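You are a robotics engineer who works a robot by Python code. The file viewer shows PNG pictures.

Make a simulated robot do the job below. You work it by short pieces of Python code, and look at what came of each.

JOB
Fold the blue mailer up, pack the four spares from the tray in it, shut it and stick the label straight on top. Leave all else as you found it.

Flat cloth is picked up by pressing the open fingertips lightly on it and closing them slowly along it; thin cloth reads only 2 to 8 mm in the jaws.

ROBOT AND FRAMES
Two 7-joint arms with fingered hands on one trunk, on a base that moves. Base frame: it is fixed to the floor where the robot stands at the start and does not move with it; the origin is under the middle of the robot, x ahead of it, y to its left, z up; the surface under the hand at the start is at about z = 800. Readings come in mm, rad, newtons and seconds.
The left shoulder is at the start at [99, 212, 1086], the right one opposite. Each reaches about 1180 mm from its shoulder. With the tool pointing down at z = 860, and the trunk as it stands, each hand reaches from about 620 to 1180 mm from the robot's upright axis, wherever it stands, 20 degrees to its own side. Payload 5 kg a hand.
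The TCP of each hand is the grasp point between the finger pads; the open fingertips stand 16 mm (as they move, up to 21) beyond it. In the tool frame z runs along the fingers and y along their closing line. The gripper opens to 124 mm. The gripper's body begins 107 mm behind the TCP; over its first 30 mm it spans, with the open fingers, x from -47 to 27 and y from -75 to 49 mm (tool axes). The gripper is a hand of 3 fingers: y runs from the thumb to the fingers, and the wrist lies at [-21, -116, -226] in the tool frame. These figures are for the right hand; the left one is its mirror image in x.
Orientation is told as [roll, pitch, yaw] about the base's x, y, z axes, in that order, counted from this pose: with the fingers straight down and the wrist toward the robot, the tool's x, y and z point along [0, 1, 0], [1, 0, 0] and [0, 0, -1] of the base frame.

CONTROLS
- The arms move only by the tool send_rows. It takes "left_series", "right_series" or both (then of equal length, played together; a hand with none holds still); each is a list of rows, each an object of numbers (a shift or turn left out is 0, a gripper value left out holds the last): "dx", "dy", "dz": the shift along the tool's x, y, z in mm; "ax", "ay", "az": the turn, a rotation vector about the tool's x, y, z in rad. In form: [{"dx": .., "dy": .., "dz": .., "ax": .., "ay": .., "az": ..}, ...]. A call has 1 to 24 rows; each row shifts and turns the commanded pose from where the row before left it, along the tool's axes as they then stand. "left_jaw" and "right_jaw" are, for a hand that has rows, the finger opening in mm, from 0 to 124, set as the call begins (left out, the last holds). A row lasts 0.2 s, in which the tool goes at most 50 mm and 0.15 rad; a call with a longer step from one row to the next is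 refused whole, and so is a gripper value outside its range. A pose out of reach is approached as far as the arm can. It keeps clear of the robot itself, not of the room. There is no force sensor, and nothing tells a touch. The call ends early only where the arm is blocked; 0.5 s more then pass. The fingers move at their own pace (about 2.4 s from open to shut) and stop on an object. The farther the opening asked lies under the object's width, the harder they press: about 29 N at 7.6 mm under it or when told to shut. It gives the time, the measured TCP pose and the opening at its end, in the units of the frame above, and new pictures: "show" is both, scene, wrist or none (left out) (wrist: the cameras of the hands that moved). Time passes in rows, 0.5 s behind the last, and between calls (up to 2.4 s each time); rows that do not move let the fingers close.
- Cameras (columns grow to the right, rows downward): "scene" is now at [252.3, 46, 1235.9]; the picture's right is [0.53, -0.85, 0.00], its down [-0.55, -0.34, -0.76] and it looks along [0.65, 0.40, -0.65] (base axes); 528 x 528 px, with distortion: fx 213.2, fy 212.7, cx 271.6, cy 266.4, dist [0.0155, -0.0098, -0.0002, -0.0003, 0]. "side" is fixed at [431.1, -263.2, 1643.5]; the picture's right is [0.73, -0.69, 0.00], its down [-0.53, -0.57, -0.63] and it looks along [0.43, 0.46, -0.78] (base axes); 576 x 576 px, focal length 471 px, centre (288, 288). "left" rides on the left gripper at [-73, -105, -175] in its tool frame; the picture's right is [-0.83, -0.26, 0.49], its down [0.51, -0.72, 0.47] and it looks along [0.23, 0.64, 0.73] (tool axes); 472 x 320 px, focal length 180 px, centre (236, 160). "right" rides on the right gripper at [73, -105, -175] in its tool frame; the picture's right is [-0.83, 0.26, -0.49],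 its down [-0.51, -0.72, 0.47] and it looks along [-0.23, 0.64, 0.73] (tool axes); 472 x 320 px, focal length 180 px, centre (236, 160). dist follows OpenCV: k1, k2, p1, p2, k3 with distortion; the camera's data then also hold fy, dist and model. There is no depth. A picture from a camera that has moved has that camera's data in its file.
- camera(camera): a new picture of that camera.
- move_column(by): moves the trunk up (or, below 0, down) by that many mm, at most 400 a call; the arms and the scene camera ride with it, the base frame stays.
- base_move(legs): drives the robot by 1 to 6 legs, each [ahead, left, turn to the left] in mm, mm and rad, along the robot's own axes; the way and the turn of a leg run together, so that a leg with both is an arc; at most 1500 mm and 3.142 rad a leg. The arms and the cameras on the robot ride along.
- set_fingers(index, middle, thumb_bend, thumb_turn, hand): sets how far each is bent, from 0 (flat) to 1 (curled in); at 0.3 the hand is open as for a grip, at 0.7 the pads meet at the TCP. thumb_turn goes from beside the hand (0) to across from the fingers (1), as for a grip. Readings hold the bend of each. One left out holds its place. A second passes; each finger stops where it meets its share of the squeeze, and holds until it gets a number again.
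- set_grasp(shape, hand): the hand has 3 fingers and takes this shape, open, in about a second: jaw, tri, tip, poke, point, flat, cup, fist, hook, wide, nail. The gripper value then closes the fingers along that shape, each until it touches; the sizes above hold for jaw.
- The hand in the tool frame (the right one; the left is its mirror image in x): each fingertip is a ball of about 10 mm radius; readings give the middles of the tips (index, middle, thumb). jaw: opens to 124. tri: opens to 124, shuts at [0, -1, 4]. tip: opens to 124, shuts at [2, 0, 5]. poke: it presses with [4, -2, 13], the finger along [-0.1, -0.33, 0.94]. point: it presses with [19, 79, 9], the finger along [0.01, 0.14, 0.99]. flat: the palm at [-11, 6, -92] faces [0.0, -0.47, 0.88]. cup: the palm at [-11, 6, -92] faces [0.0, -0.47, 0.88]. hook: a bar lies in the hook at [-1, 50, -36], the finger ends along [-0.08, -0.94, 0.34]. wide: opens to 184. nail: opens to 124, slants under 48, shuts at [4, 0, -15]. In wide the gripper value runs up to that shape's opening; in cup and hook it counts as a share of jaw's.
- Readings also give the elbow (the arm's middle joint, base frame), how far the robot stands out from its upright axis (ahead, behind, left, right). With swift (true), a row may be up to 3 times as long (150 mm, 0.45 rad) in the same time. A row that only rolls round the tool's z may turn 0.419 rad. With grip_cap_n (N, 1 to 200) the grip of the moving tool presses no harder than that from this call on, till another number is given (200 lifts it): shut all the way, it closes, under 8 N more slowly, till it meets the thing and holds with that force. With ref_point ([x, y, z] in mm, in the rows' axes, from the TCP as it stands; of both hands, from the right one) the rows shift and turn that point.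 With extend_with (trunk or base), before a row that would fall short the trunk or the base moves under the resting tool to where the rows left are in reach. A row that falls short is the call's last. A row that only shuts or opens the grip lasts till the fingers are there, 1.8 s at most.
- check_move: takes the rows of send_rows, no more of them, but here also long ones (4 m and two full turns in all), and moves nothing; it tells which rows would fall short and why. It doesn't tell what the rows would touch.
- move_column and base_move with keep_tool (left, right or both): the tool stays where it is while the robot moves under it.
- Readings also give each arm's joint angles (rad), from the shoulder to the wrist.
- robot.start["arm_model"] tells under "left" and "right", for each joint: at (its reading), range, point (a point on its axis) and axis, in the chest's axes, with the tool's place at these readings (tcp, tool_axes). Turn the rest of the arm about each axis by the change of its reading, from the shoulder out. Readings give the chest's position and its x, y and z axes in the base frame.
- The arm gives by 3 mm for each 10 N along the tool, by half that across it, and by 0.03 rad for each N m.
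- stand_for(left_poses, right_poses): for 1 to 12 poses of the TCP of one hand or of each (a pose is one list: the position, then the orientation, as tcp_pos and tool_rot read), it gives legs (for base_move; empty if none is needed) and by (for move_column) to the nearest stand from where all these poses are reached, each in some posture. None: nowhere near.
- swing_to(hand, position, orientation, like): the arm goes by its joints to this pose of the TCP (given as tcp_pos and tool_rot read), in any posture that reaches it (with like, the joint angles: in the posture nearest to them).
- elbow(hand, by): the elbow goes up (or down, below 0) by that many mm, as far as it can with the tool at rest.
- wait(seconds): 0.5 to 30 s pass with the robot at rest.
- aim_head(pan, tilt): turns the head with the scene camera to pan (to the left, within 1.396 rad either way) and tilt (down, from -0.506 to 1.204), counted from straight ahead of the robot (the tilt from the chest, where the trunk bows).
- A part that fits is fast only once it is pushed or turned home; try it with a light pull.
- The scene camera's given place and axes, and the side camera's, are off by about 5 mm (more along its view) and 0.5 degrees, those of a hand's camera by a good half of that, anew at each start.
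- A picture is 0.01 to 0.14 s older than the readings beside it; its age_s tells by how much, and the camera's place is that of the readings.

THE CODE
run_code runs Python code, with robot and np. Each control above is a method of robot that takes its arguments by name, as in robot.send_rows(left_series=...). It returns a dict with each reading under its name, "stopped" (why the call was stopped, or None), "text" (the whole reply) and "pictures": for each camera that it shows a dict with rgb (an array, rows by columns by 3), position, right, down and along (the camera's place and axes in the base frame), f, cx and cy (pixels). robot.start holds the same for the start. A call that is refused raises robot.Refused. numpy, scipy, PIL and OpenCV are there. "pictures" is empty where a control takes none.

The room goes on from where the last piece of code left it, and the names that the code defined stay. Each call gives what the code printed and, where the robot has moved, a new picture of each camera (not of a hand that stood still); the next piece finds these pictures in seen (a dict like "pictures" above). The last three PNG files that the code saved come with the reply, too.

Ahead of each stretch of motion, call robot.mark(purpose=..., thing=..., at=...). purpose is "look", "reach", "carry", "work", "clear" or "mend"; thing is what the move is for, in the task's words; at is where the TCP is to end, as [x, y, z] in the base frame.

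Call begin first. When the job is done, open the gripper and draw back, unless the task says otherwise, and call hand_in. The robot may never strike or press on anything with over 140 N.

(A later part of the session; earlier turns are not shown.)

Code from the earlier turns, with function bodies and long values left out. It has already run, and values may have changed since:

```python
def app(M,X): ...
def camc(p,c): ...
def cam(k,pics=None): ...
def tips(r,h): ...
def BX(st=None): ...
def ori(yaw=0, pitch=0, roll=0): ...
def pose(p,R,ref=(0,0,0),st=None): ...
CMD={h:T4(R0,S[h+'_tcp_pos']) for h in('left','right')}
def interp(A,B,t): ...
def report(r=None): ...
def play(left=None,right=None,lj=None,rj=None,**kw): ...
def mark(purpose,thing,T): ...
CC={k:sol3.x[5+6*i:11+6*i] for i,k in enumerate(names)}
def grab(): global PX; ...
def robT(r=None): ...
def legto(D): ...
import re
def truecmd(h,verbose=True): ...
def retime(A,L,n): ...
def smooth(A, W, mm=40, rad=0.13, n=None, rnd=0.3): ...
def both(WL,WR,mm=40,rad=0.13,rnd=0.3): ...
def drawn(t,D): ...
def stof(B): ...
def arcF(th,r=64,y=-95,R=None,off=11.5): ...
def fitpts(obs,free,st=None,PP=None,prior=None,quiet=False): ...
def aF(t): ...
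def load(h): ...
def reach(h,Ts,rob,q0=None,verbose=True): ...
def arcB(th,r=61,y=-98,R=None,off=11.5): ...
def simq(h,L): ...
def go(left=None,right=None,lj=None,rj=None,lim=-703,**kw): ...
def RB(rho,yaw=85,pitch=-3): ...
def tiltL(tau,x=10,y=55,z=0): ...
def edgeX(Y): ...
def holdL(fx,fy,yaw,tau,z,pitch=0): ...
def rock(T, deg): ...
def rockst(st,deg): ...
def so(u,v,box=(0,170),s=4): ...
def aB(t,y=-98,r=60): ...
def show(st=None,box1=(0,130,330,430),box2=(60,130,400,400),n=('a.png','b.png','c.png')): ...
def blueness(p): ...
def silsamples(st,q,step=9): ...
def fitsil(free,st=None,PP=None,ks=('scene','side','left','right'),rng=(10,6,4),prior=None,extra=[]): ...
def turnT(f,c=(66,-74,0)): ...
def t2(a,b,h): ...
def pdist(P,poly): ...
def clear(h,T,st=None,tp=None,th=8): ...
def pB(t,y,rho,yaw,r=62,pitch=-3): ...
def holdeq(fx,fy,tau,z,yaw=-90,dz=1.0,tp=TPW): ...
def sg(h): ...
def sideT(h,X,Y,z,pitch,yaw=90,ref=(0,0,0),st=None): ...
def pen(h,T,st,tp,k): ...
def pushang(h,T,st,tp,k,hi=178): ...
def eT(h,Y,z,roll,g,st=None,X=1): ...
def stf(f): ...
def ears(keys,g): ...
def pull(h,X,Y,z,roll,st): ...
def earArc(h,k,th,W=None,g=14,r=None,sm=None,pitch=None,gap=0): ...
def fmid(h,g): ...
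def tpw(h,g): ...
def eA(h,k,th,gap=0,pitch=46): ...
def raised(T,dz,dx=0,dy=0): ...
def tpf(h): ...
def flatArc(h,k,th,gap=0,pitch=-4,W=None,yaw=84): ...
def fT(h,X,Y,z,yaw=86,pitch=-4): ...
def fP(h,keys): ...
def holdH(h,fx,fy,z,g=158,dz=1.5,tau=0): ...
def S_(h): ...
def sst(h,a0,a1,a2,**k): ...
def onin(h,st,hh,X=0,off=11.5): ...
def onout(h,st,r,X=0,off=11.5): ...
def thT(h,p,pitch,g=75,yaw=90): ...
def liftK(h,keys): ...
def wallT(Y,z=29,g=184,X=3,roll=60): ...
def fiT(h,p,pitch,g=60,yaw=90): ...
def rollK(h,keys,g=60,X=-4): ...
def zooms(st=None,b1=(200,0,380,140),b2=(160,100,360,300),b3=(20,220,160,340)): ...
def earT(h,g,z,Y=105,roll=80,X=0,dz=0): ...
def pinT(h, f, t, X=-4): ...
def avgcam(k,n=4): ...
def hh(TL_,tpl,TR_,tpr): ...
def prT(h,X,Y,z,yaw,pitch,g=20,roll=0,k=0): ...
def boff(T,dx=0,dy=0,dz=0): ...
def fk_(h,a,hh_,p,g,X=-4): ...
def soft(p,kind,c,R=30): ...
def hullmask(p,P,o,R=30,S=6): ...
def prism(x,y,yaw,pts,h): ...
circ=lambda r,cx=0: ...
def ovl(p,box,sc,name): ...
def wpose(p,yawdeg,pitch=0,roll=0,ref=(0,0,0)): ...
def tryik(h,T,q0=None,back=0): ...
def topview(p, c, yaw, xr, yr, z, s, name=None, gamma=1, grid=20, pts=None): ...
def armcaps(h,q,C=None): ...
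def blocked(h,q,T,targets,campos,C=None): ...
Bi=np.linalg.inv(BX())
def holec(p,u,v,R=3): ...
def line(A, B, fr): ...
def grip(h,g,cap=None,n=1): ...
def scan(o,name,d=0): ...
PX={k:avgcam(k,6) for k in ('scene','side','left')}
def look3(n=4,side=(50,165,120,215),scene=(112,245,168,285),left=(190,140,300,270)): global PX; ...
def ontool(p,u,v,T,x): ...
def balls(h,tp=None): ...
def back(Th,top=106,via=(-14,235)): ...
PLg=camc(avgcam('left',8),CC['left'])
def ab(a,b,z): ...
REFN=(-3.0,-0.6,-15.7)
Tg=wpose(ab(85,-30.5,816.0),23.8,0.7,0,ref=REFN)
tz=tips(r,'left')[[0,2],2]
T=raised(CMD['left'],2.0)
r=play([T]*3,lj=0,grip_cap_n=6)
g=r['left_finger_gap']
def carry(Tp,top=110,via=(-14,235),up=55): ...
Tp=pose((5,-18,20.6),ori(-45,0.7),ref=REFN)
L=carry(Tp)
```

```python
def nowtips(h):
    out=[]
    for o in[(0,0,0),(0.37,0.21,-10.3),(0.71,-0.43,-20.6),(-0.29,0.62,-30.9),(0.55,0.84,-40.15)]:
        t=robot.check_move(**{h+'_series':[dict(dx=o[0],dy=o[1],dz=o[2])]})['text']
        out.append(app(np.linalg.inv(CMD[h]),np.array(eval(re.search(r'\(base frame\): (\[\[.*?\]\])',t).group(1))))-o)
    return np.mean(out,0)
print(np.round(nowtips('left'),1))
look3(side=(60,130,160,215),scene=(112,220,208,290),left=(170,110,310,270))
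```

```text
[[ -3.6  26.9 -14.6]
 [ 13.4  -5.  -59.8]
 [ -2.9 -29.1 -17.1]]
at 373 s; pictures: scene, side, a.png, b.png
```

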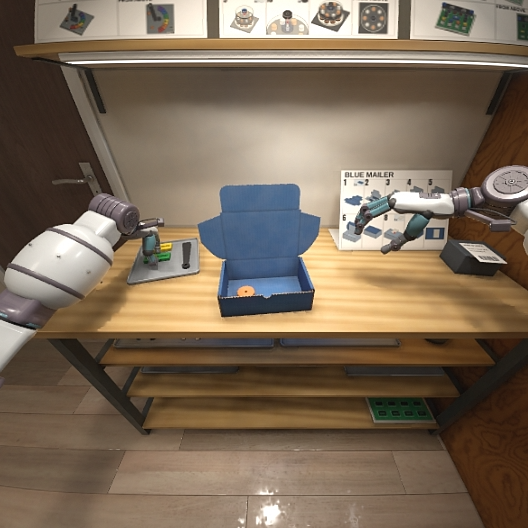

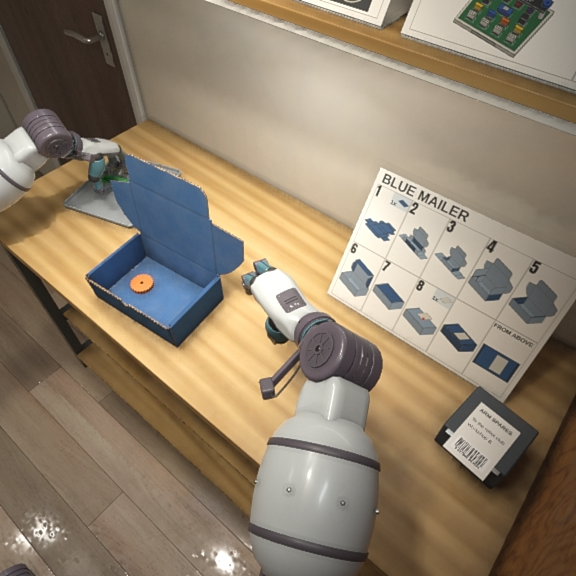

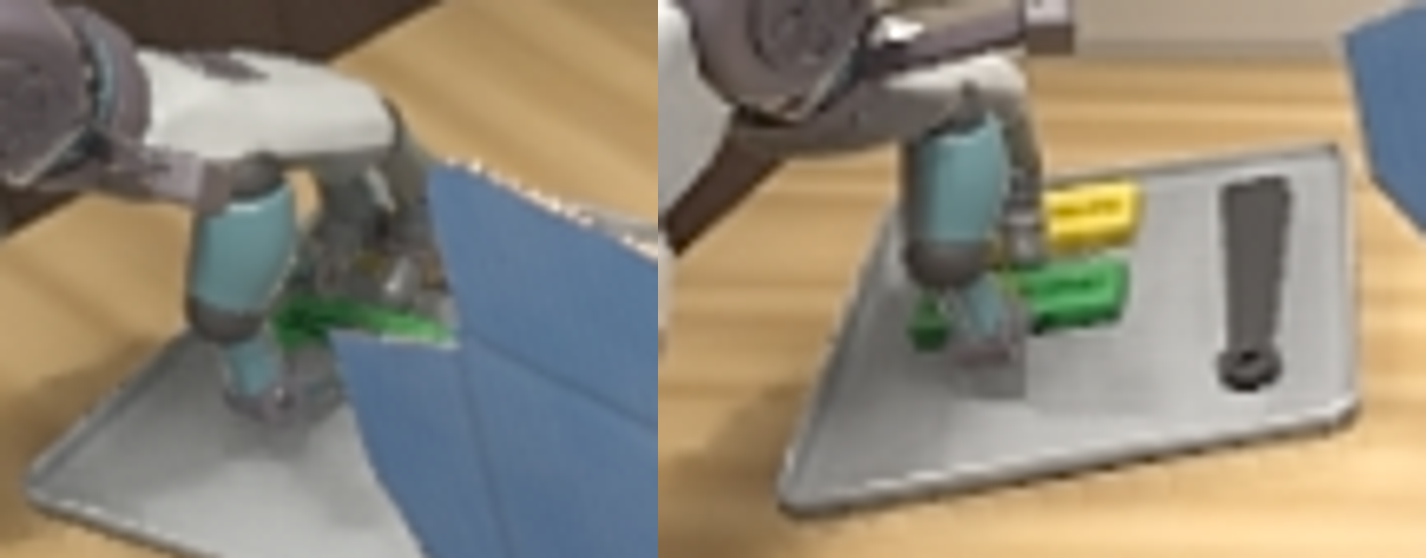

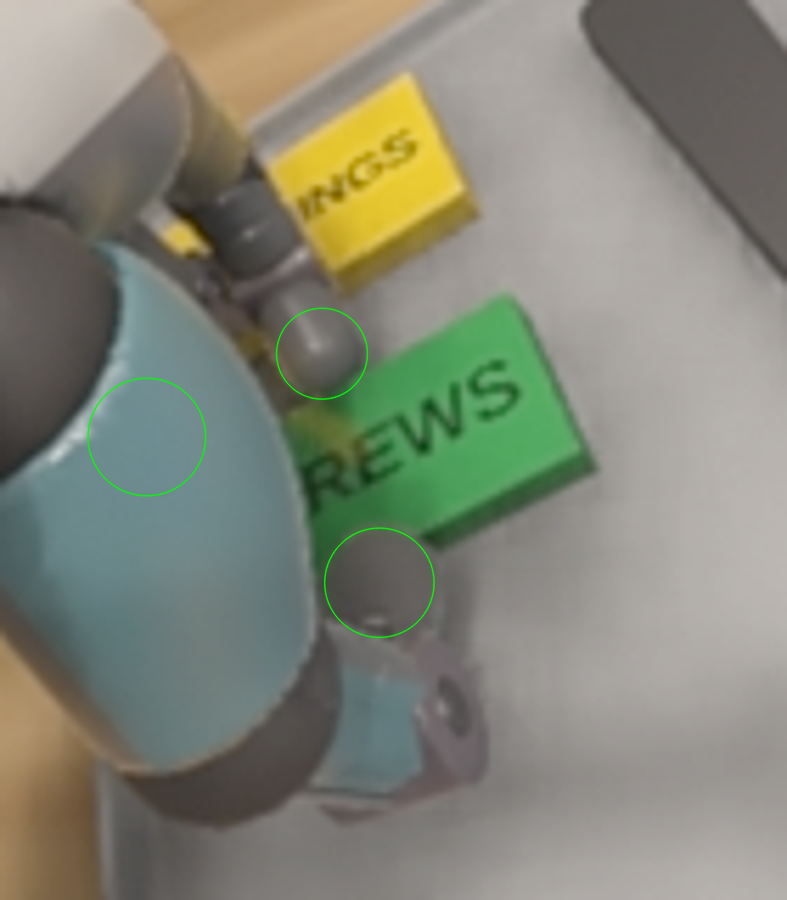

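```python
mark('carry','green packet spare',Tp)
def carry2(Tp,top=110,via=(-14,235),up=30):
    A=CMD['left']; W0=raised(A,up); Wt=Tp.copy(); Wt[2,3]=802+top
    W1=interp(W0,Wt,0.62); W1[:3,3]=app(BX(),(via[0],via[1],top))
    return smooth(A,[W0,W1,Wt,raised(Tp,20)],mm=42,rnd=0.3)+line(raised(Tp,20),Tp,[0.6,0.9,1])
A=CMD['left']; r=play([raised(A,6),raised(A,15),raised(A,28)]); print(r['left_finger_gap'],r['left_fingertips'])
if r['left_finger_gap']>g-5:
    r=go(carry2(Tp)); report()
look3(side=(75,215,235,350),scene=(195,215,325,325),left=(130,20,472,320))
```

```text
32.3 [[-4.0, 25.8, -14.1], [12.7, -3.1, -69.6], [-2.5, -27.0, -16.7]]
left tcp [  8.  -16.5   7.2] err [ 0.3 -0.1  2.3] [-0.002  0.004  0.002] gap 32.1 q [1.51, 0.48, -0.78, 1.89, 0.85, -1.47, 0.29]
    tips(box) [[23.4, -37.4, 21.6], [14.2, -2.9, 78.0], [-13.0, 0.9, 23.6]] tool [[-4.0, 25.8, -14.1], [13.8, -4.4, -70.9], [-2.5, -27.0, -16.7]] [0.71, 1.0, 0.5, 1.0]
right tcp [   2.1 -292.9  169.4] err [-1.3 -0.6 -0.9] [-0.003  0.001 -0.002] gap 66.7 q [1.72, 1.13, -0.87, 1.68, 2.19, -0.95, -0.85]
    tips(box) [[15.1, -255.0, 185.8], [36.2, -266.0, 186.6], [-15.6, -324.7, 144.7]] tool [[7.8, 42.3, 5.1], [-16.0, 43.6, 5.0], [-0.6, -43.8, 3.5]] [0.49, 0.49, 0.48, 1.0]
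at 379 s; pictures: scene, left, side, a.png, b.png
```

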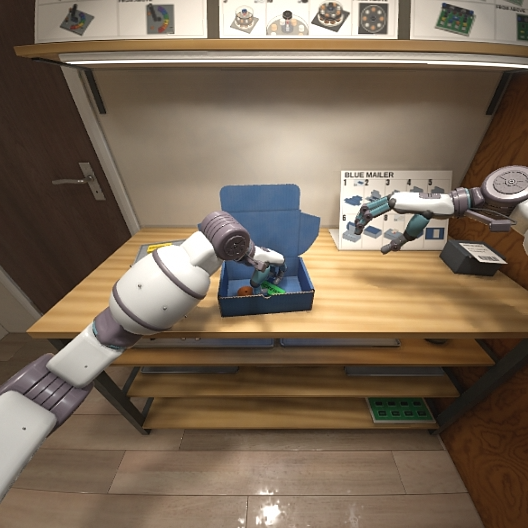

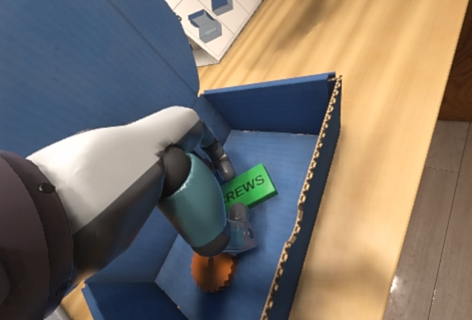

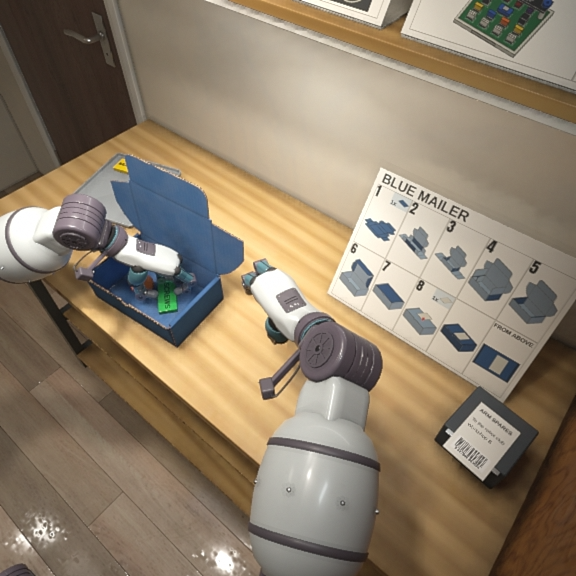

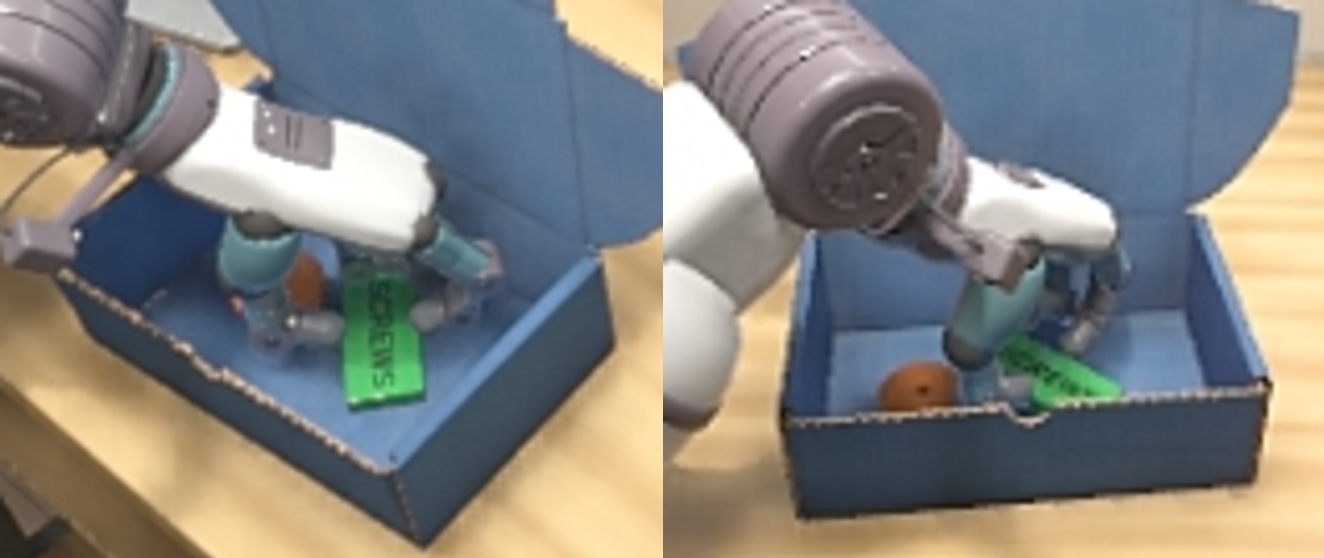

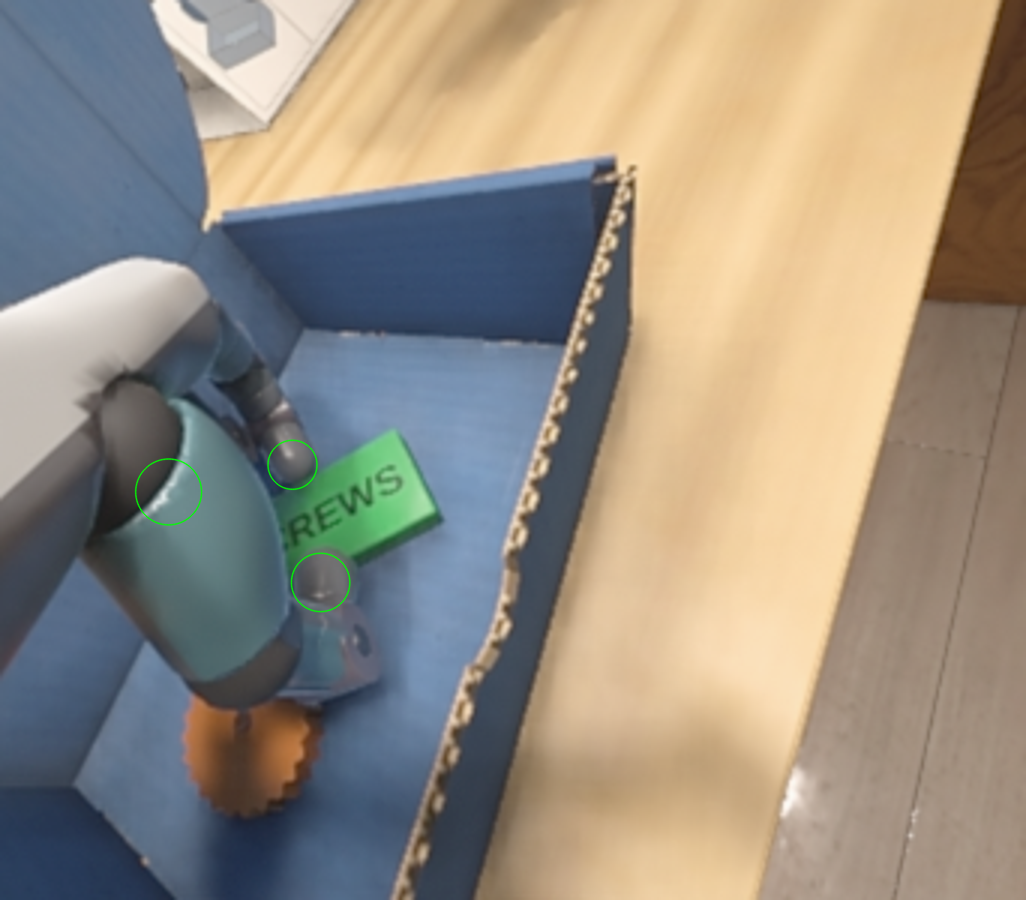

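```python
Th=wpose(ab(159.5,-30.5,852),23.8,0.7,0,ref=REFN)
A=raised(CMD['left'],2.0); c0=CMD['left']; CMD['left']=A; L=back(Th); CMD['left']=c0
print([clear('left',t,tp=52,th=10) for t in L])
mark('clear','green packet spare',raised(A,100))
r=play([A,A],lj=52); print(r['left_finger_gap'],r['left_fingertips'])
if r['left_finger_gap']>37:
    mark('reach','yellow packet spare',wpose(ab(159.5,-30.5,819),23.8,0,0,ref=REFN))
    r=go(L); report()
look3(side=(60,130,235,350),scene=(110,205,325,325),left=(150,80,330,280))
PLy=cam('left',PX); topview(PLy,(717,816),0.415,(90,220),(-185,30),815,4.4,name='c.png',grid=10)
```

```text
['', '', '', '', '', '', '', '', '', '', '', '', '', '', '', '']
36.6 [[-4.3, 27.4, -14.7], [13.8, -4.4, -70.9], [-2.5, -30.1, -16.0]]
at 380 s; pictures: scene, left, side, a.png, b.png, c.png
```

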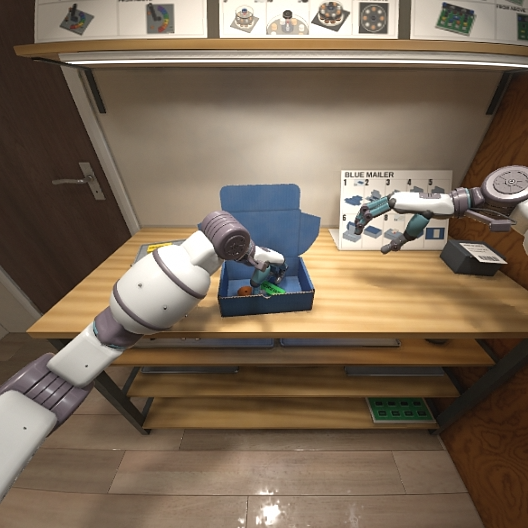

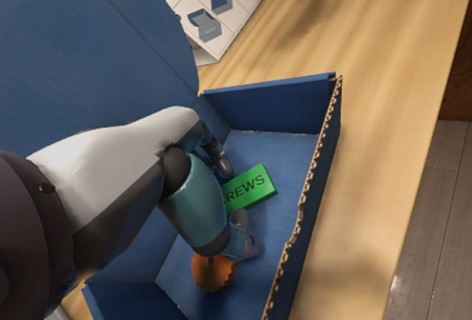

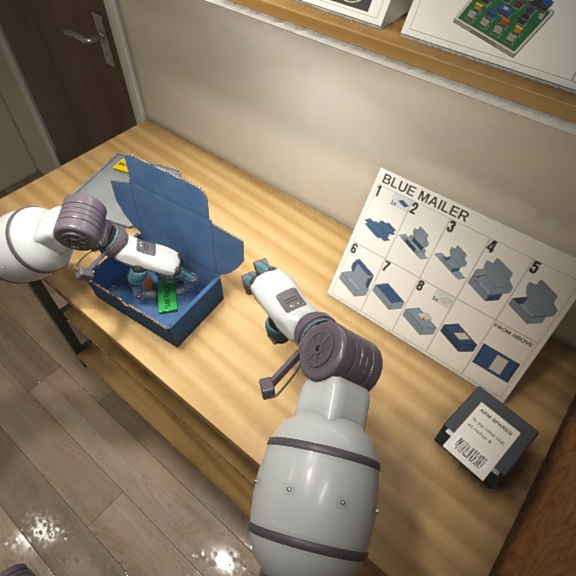

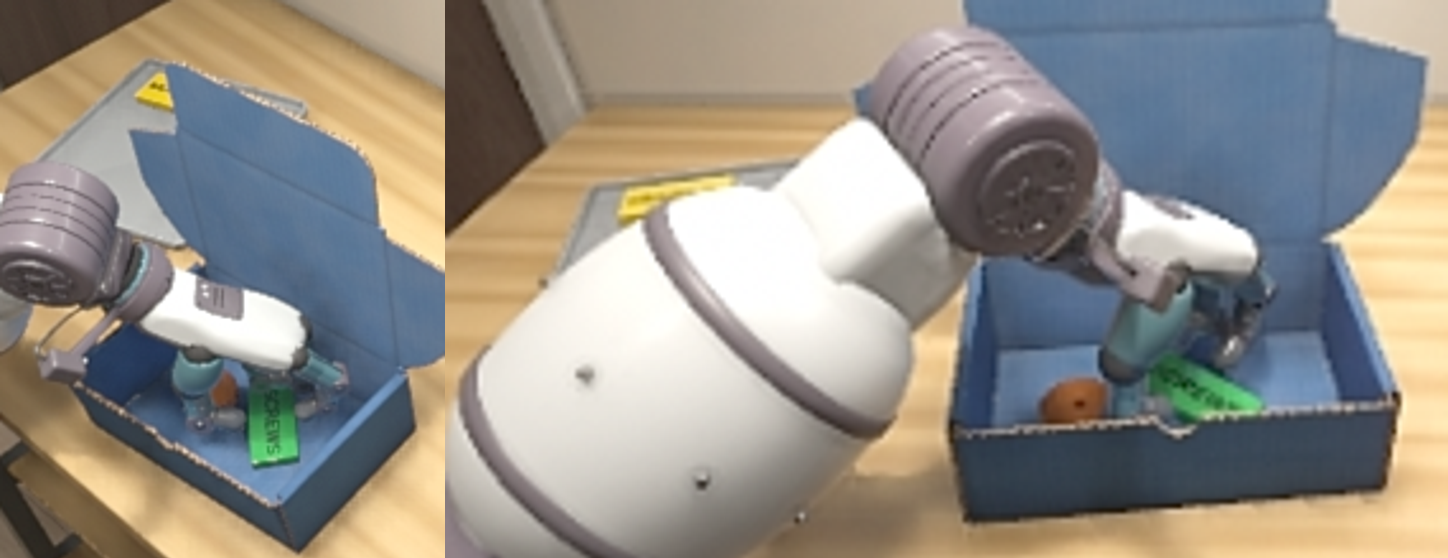

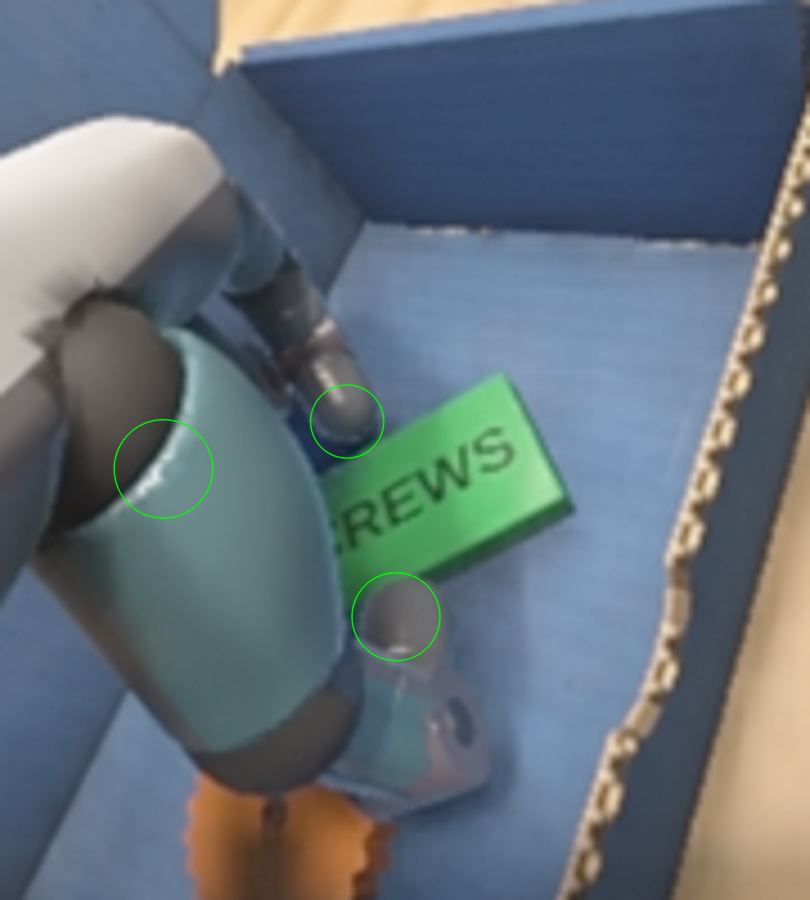

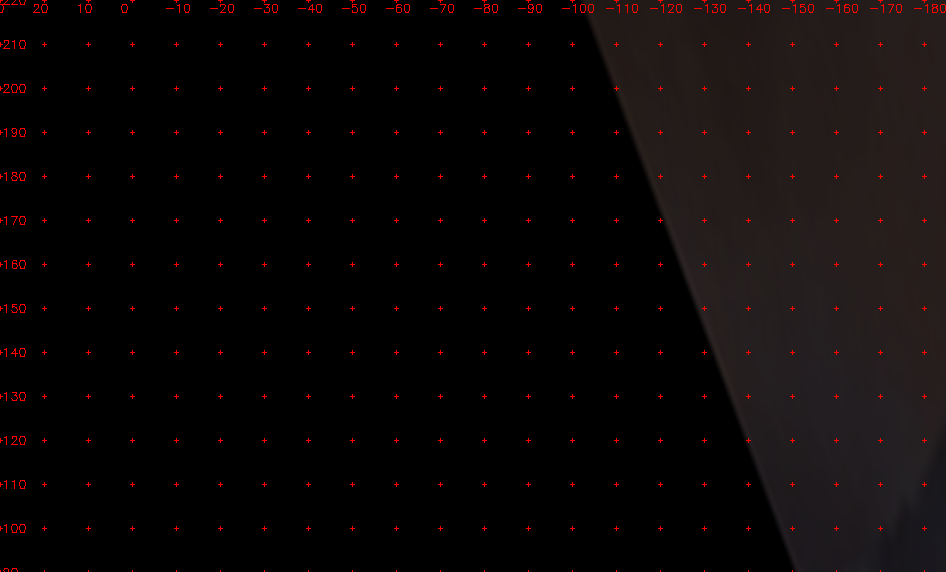

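```python
mark('reach','yellow packet spare',wpose(ab(159.5,-30.5,819),23.8,0,0,ref=REFN))
r=go(L,grip_cap_n=8); report()
look3(side=(60,130,235,350),scene=(110,205,325,325),left=(150,80,330,280))
PLy=cam('left',PX); topview(PLy,(717,816),0.415,(90,220),(-185,30),815,4.4,name='c.png',grid=10)
```

```text
left tcp [292.6 395.6  36. ] err [ 0.8  1.8 -0.3] [-0.002  0.009  0.002] gap 51.6 q [1.71, 0.62, -0.59, 1.14, 0.6, -1.36, 0.45]
    tips(box) [[328.1, 400.7, 47.1], [285.7, 407.8, 93.2], [256.9, 386.2, 49.3]] tool [[-1.9, 35.9, -11.0], [13.3, -4.2, -57.2], [-2.2, -36.8, -13.4]] [0.61, 0.93, 0.43, 1.0]
right tcp [   2.5 -292.8  169.2] err [-1.  -0.5 -1.1] [-0.003  0.001 -0.002] gap 66.7 q [1.72, 1.13, -0.87, 1.68, 2.19, -0.95, -0.85]
    tips(box) [[15.5, -254.9, 185.6], [36.6, -265.9, 186.4], [-15.3, -324.6, 144.5]] tool [[7.8, 42.3, 5.1], [-16.0, 43.6, 5.0], [-0.6, -43.8, 3.5]] [0.49, 0.49, 0.48, 1.0]
at 384 s; pictures: scene, left, side, a.png, b.png, c.png
```

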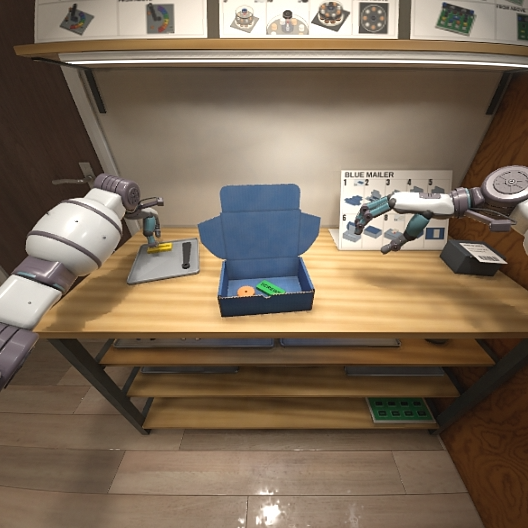

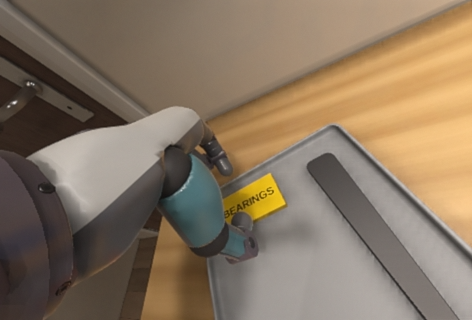

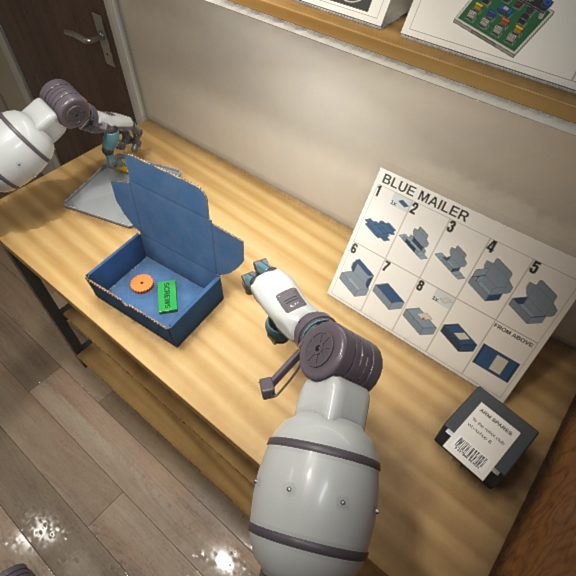

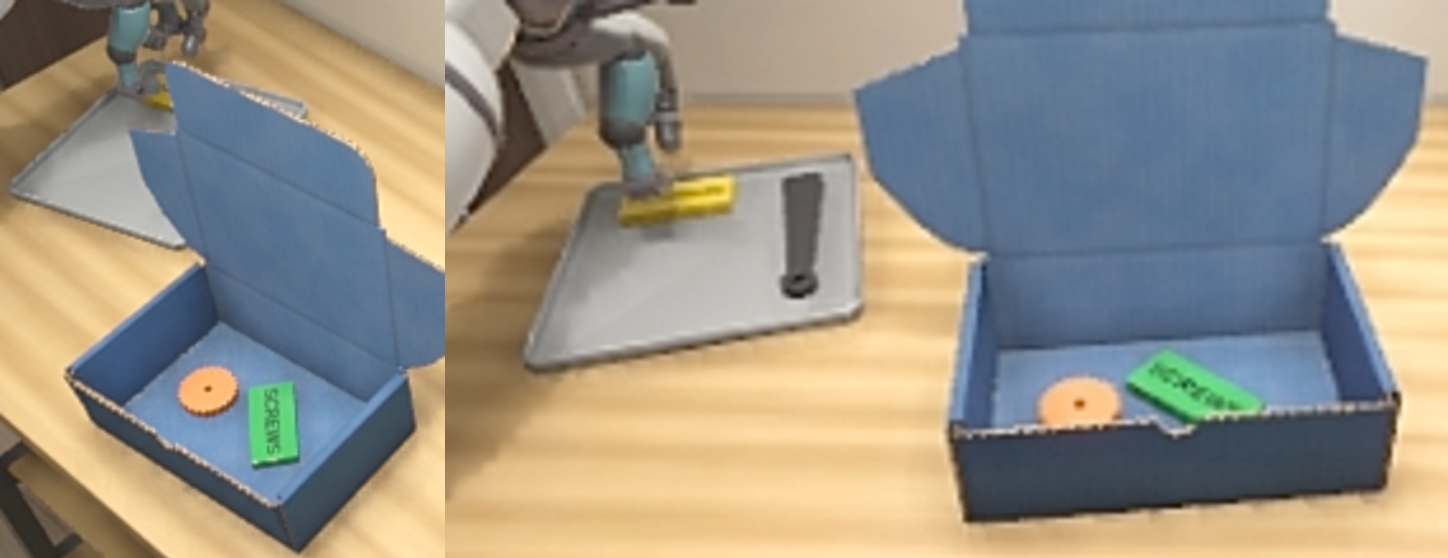

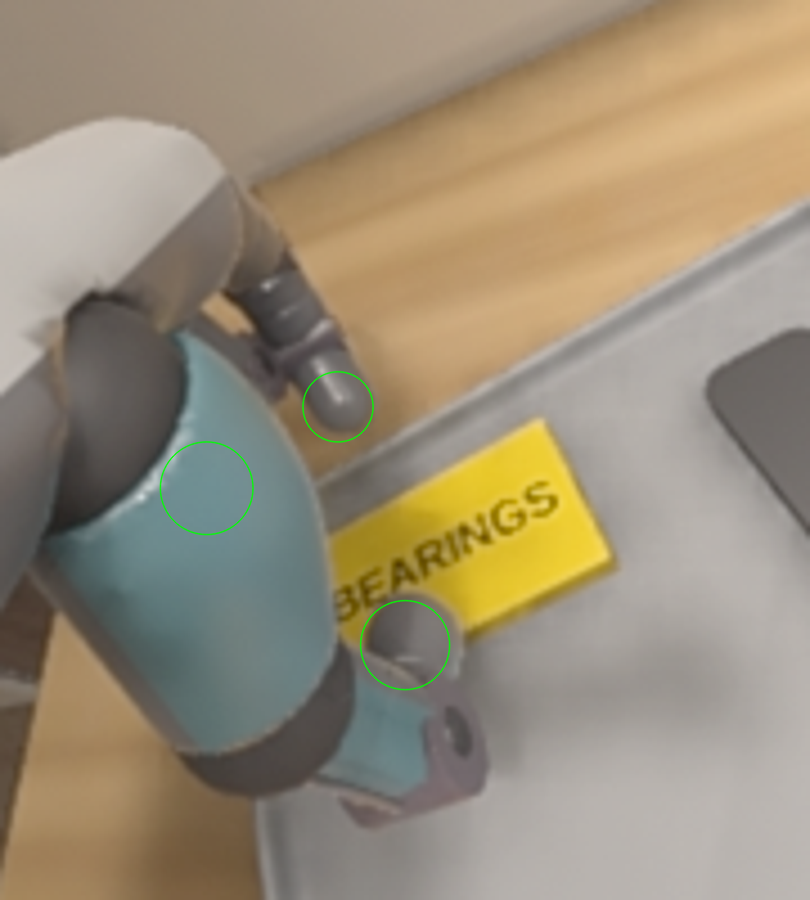

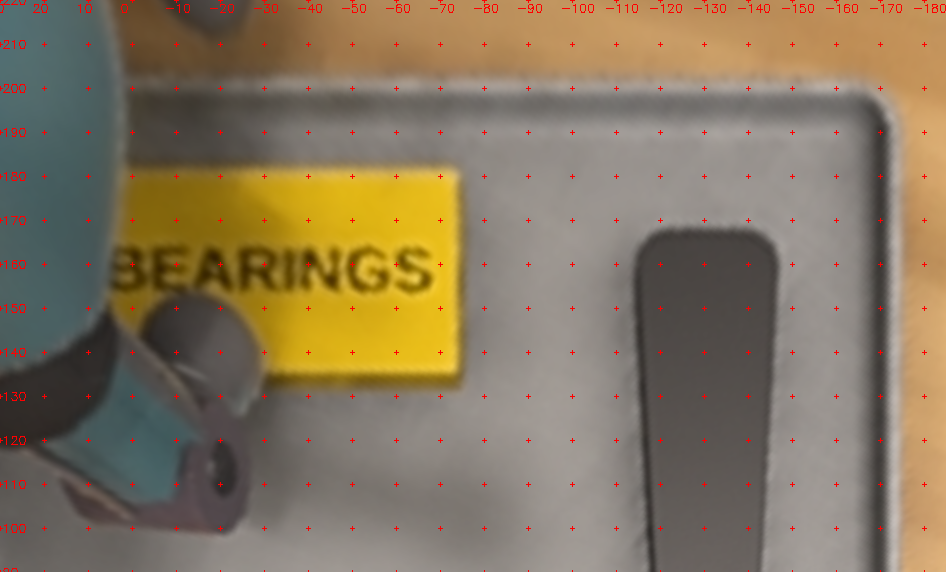

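```python
Tg=wpose(ab(156.8,-31,818.3),23.8,2.0,0,ref=(-2,-0.45,-12.2))
r=play(line(CMD['left'],Tg,[.55,.87,1])); print(r['left_finger_gap'],r['left_fingertips'],np.round(tips(r,'left'),1),np.round(np.array(r['left_tcp_pos'])-Tg[:3,3],1))
tz=tips(r,'left')[[0,2],2]
if tz.max()<822:
    T=wpose(ab(153.5,-31,818.0),23.8,1.0,0,ref=REFN)
    r=play(line(Tg,T,[.5,1,1,1]),lj=0,grip_cap_n=8); g=r['left_finger_gap']; print(g,r['left_fingertips'],np.round(tips(r,'left'),1),np.round(np.array(r['left_tcp_pos'])-T[:3,3],1))
look3(side=(60,130,160,215),scene=(112,220,208,290),left=(170,110,310,270))
```

```text
51.7 [[-2.4, 35.7, -12.6], [13.3, -4.2, -57.2], [-2.2, -36.8, -13.4]] [[906.3 863.4 821.6]
 [862.1 860.9 864.8]
 [840.  834.2 819.9]] [ 0.1 -1.7  1.7]
40.1 [[-4.2, 29.4, -15.5], [14.0, -3.8, -64.0], [-3.3, -32.2, -15.2]] [[898.7 861.8 818.3]
 [860.4 864.7 866.3]
 [842.  837.7 817.2]] [0.7 1.2 0.1]
at 386 s; pictures: scene, left, side, a.png, b.png
```

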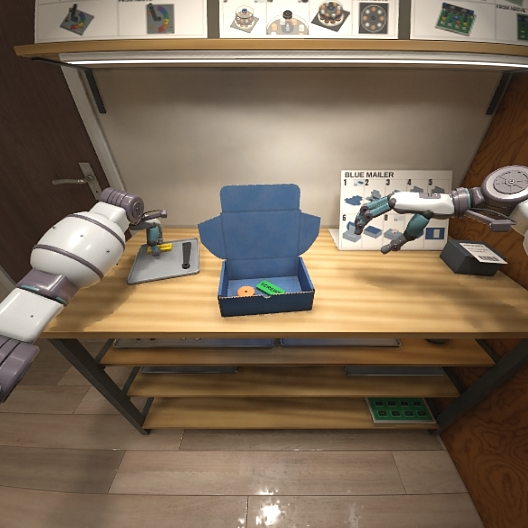

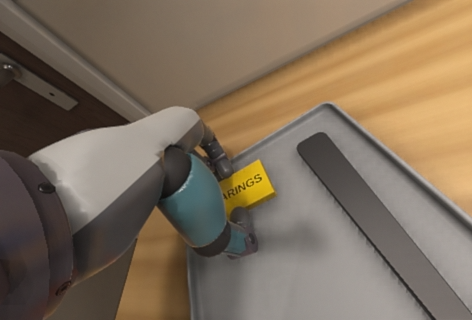

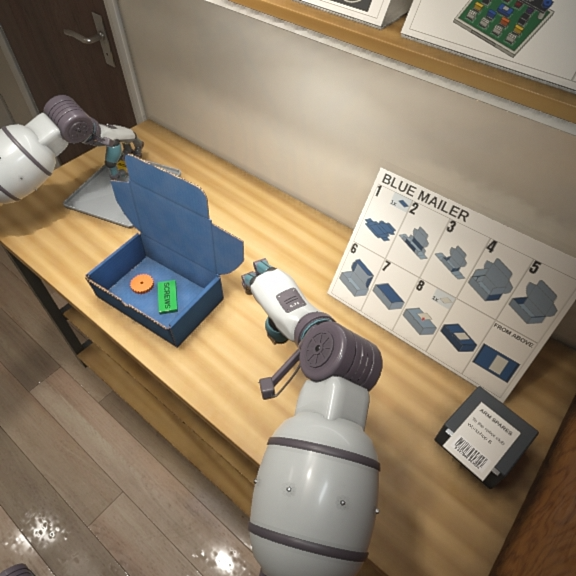

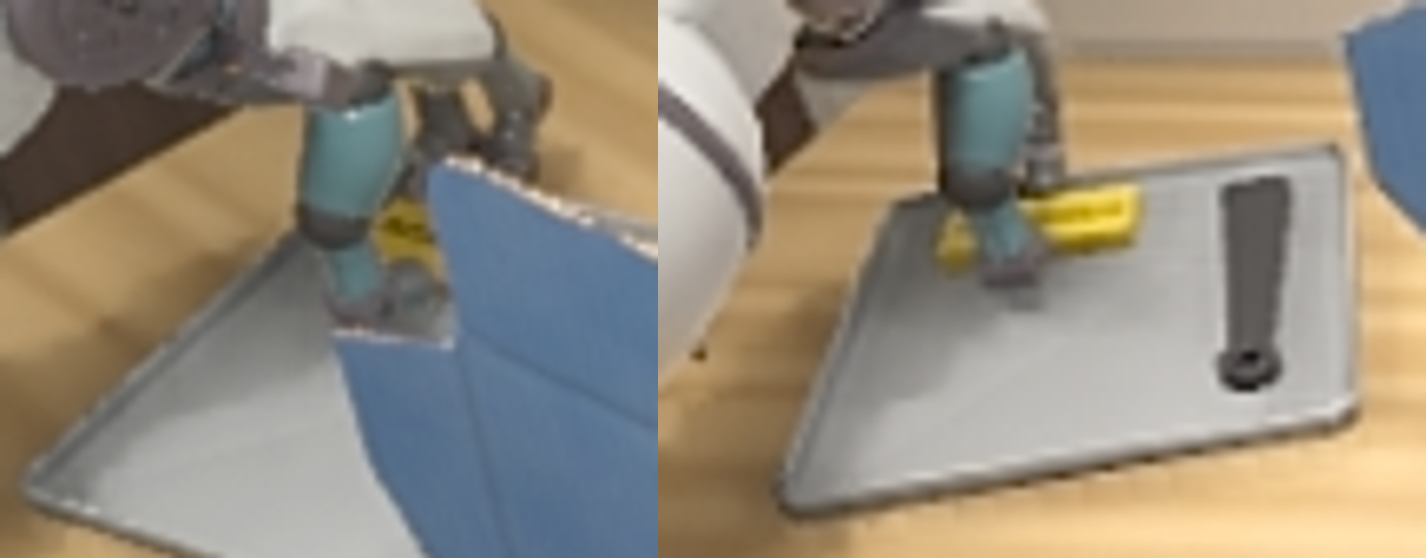

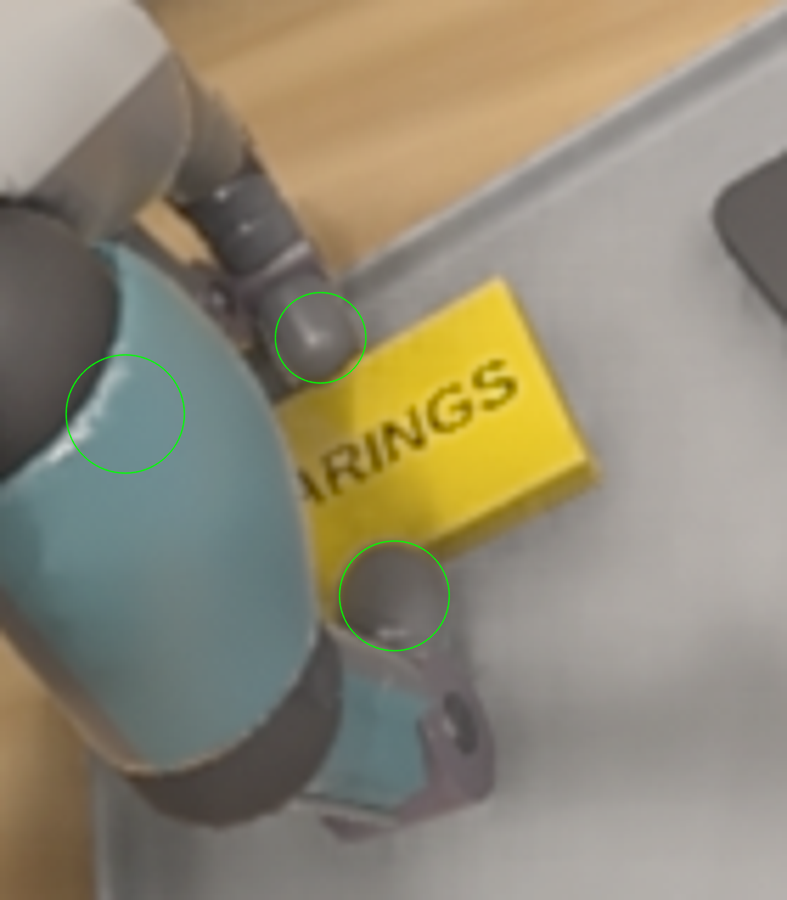

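```python
Tp=pose((5,-18,30.5),ori(-45,1.0),ref=REFN)
L=carry(Tp,via=(-16,232)); print(len(L),[clear('left',t,tp=47,th=10) for t in L])
mark('carry','yellow packet spare',Tp)
r=go(L); report()
look3(side=(75,215,235,350),scene=(195,215,325,325),left=(130,20,472,320))
```

```text
21 ['', '', '', '', '', '', '', '', '', '', '', '', '', '', '', '', '', '', '', '', '']
left tcp [  9.5 -17.7  16.8] err [ 1.7 -1.2  2. ] [-0.003  0.005  0.004] gap 38.9 q [1.52, 0.47, -0.78, 1.89, 0.86, -1.48, 0.3]
    tips(box) [[27.3, -41.1, 32.8], [16.3, -5.7, 87.4], [-15.8, 2.9, 31.5]] tool [[-4.2, 29.4, -15.5], [12.9, -2.4, -70.7], [-3.3, -32.2, -15.2]] [0.7, 1.0, 0.5, 1.0]
right tcp [   2.1 -292.7  169.6] err [-1.4 -0.4 -0.7] [-0.003  0.001 -0.   ] gap 66.7 q [1.72, 1.13, -0.87, 1.68, 2.19, -0.95, -0.85]
    tips(box) [[15.0, -254.8, 186.0], [36.1, -265.8, 186.8], [-15.6, -324.5, 144.9]] tool [[7.8, 42.3, 5.1], [-16.0, 43.6, 5.0], [-0.6, -43.8, 3.5]] [0.49, 0.49, 0.48, 1.0]
at 391 s; pictures: scene, left, side, a.png, b.png
```

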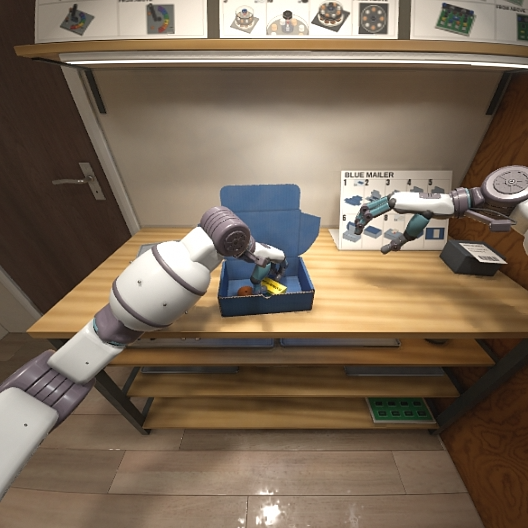

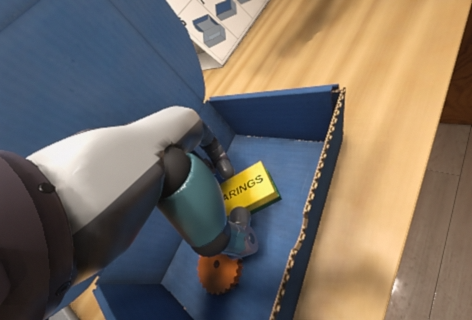

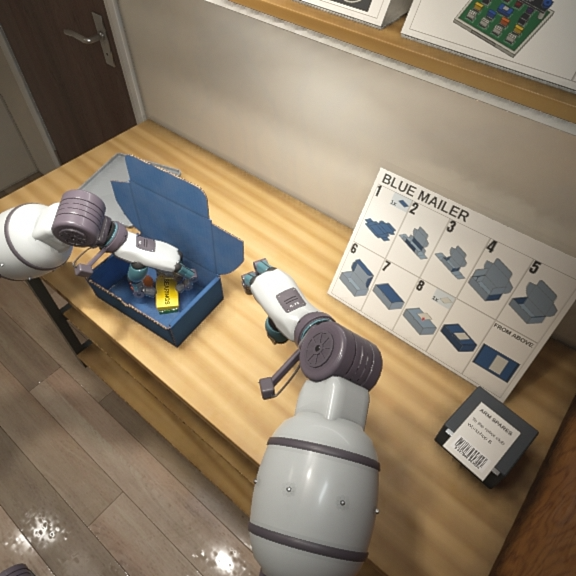

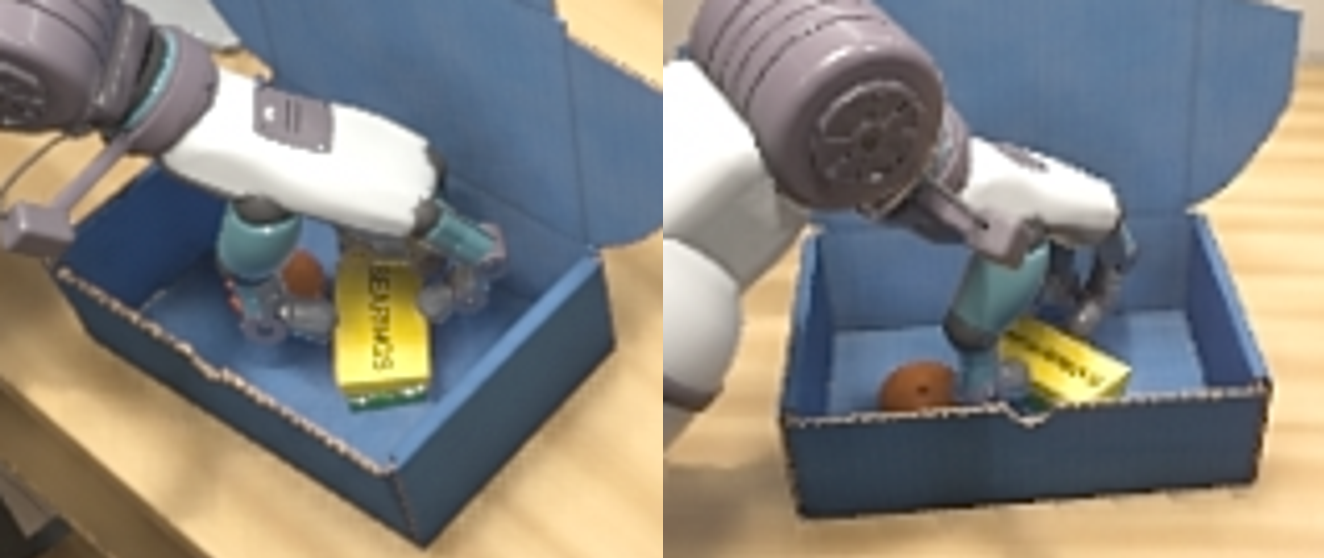

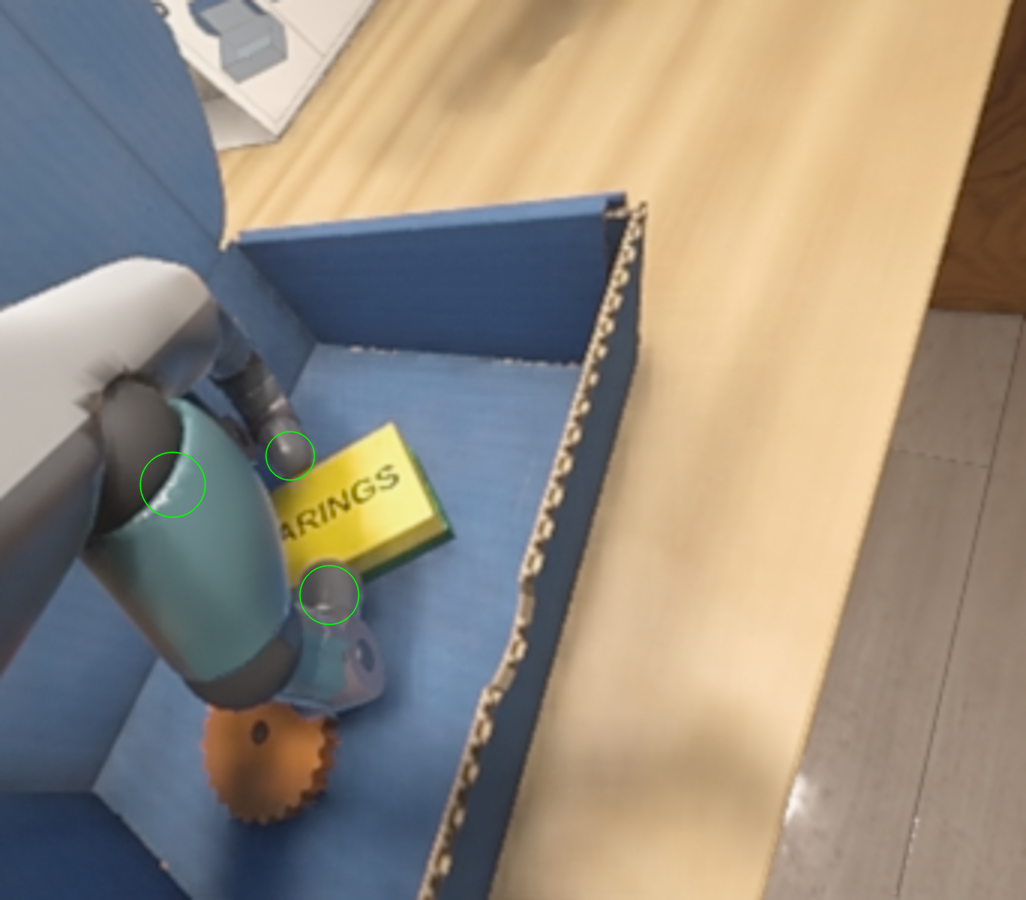

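```python
Th=wpose(ab(90.5,-130.3,850),23.8-90,0.7,0,ref=REFN)
A=raised(CMD['left'],1.5); c0=CMD['left']; CMD['left']=A; L=back(Th,via=(0,255)); 
print(len(L),[(np.round(app(Bi,t[:3,3])).tolist(),clear('left',t,tp=48,th=20)) for t in L]); print([(round(o[1],3),round(o[2],2)) for o in simq('left',L+[raised(Th,-32)])][-4:]); CMD['left']=c0
mark('clear','yellow packet spare',raised(A,100))
r=play([A,A],lj=49); print(r['left_finger_gap'],r['left_fingertips'])
if r['left_finger_gap']>43:
    mark('reach','black lever spare',raised(Th,-32))
    r=go(L[:2]); r=go(L[2:],lj=29); report()
look3(side=(60,130,235,350),scene=(110,205,325,325),left=(130,60,380,300))
PLl=cam('left',PX); topview(PLl,(717,816),0.415,(-20,200),(-185,-70),814,4.4,name='c.png',grid=10)
```

```text
14 [([8.0, -16.0, 58.0], 'lid:idxP+16,idxD+16'), ([7.0, -5.0, 95.0], 'lid:idxP+19,idxD+19'), ([6.0, 36.0, 105.0], ''), ([5.0, 78.0, 106.0], ''), ([4.0, 120.0, 106.0], ''), ([3.0, 162.0, 106.0], ''), ([5.0, 203.0, 105.0], ''), ([23.0, 240.0, 101.0], 'dL:idxP+16,idxD+16'), ([59.0, 259.0, 94.0], 'dL:idxP+10,idxD+10'), ([100.0, 265.0, 86.0], ''), ([141.0, 269.0, 78.0], ''), ([182.0, 273.0, 69.0], ''), ([222.0, 277.0, 60.0], ''), ([246.0, 279.0, 34.0], '')]
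[(np.float64(0.0), np.float64(0.44)), (np.float64(0.0), np.float64(0.42)), (np.float64(0.0), np.float64(0.43)), (np.float64(0.0), np.float64(0.46))]
49.3 [[-3.1, 33.7, -14.1], [13.1, -4.4, -58.4], [-3.7, -35.1, -14.5]]
left tcp [246.6 281.4  34.3] err [ 0.4  2.1 -0. ] [-0.008  0.017  0.001] gap 28.8 q [1.89, 0.47, -0.61, 0.71, 1.38, -1.61, -1.19]
    tips(box) [[247.7, 256.9, 48.3], [259.0, 289.0, 90.4], [239.5, 306.3, 50.5]] tool [[-4.0, 24.4, -13.5], [12.6, -4.1, -56.4], [-2.4, -25.6, -16.6]] [0.71, 0.93, 0.5, 1.0]
right tcp [   3.7 -293.3  169.4] err [ 0.3 -1.  -0.9] [-0.003  0.001  0.   ] gap 66.7 q [1.72, 1.13, -0.87, 1.68, 2.19, -0.95, -0.85]
    tips(box) [[16.6, -255.3, 185.8], [37.7, -266.3, 186.6], [-14.0, -325.1, 144.7]] tool [[7.8, 42.3, 5.1], [-16.0, 43.6, 5.0], [-0.6, -43.8, 3.5]] [0.49, 0.49, 0.48, 1.0]
at 396 s; pictures: scene, left, side, a.png, b.png, c.png
```

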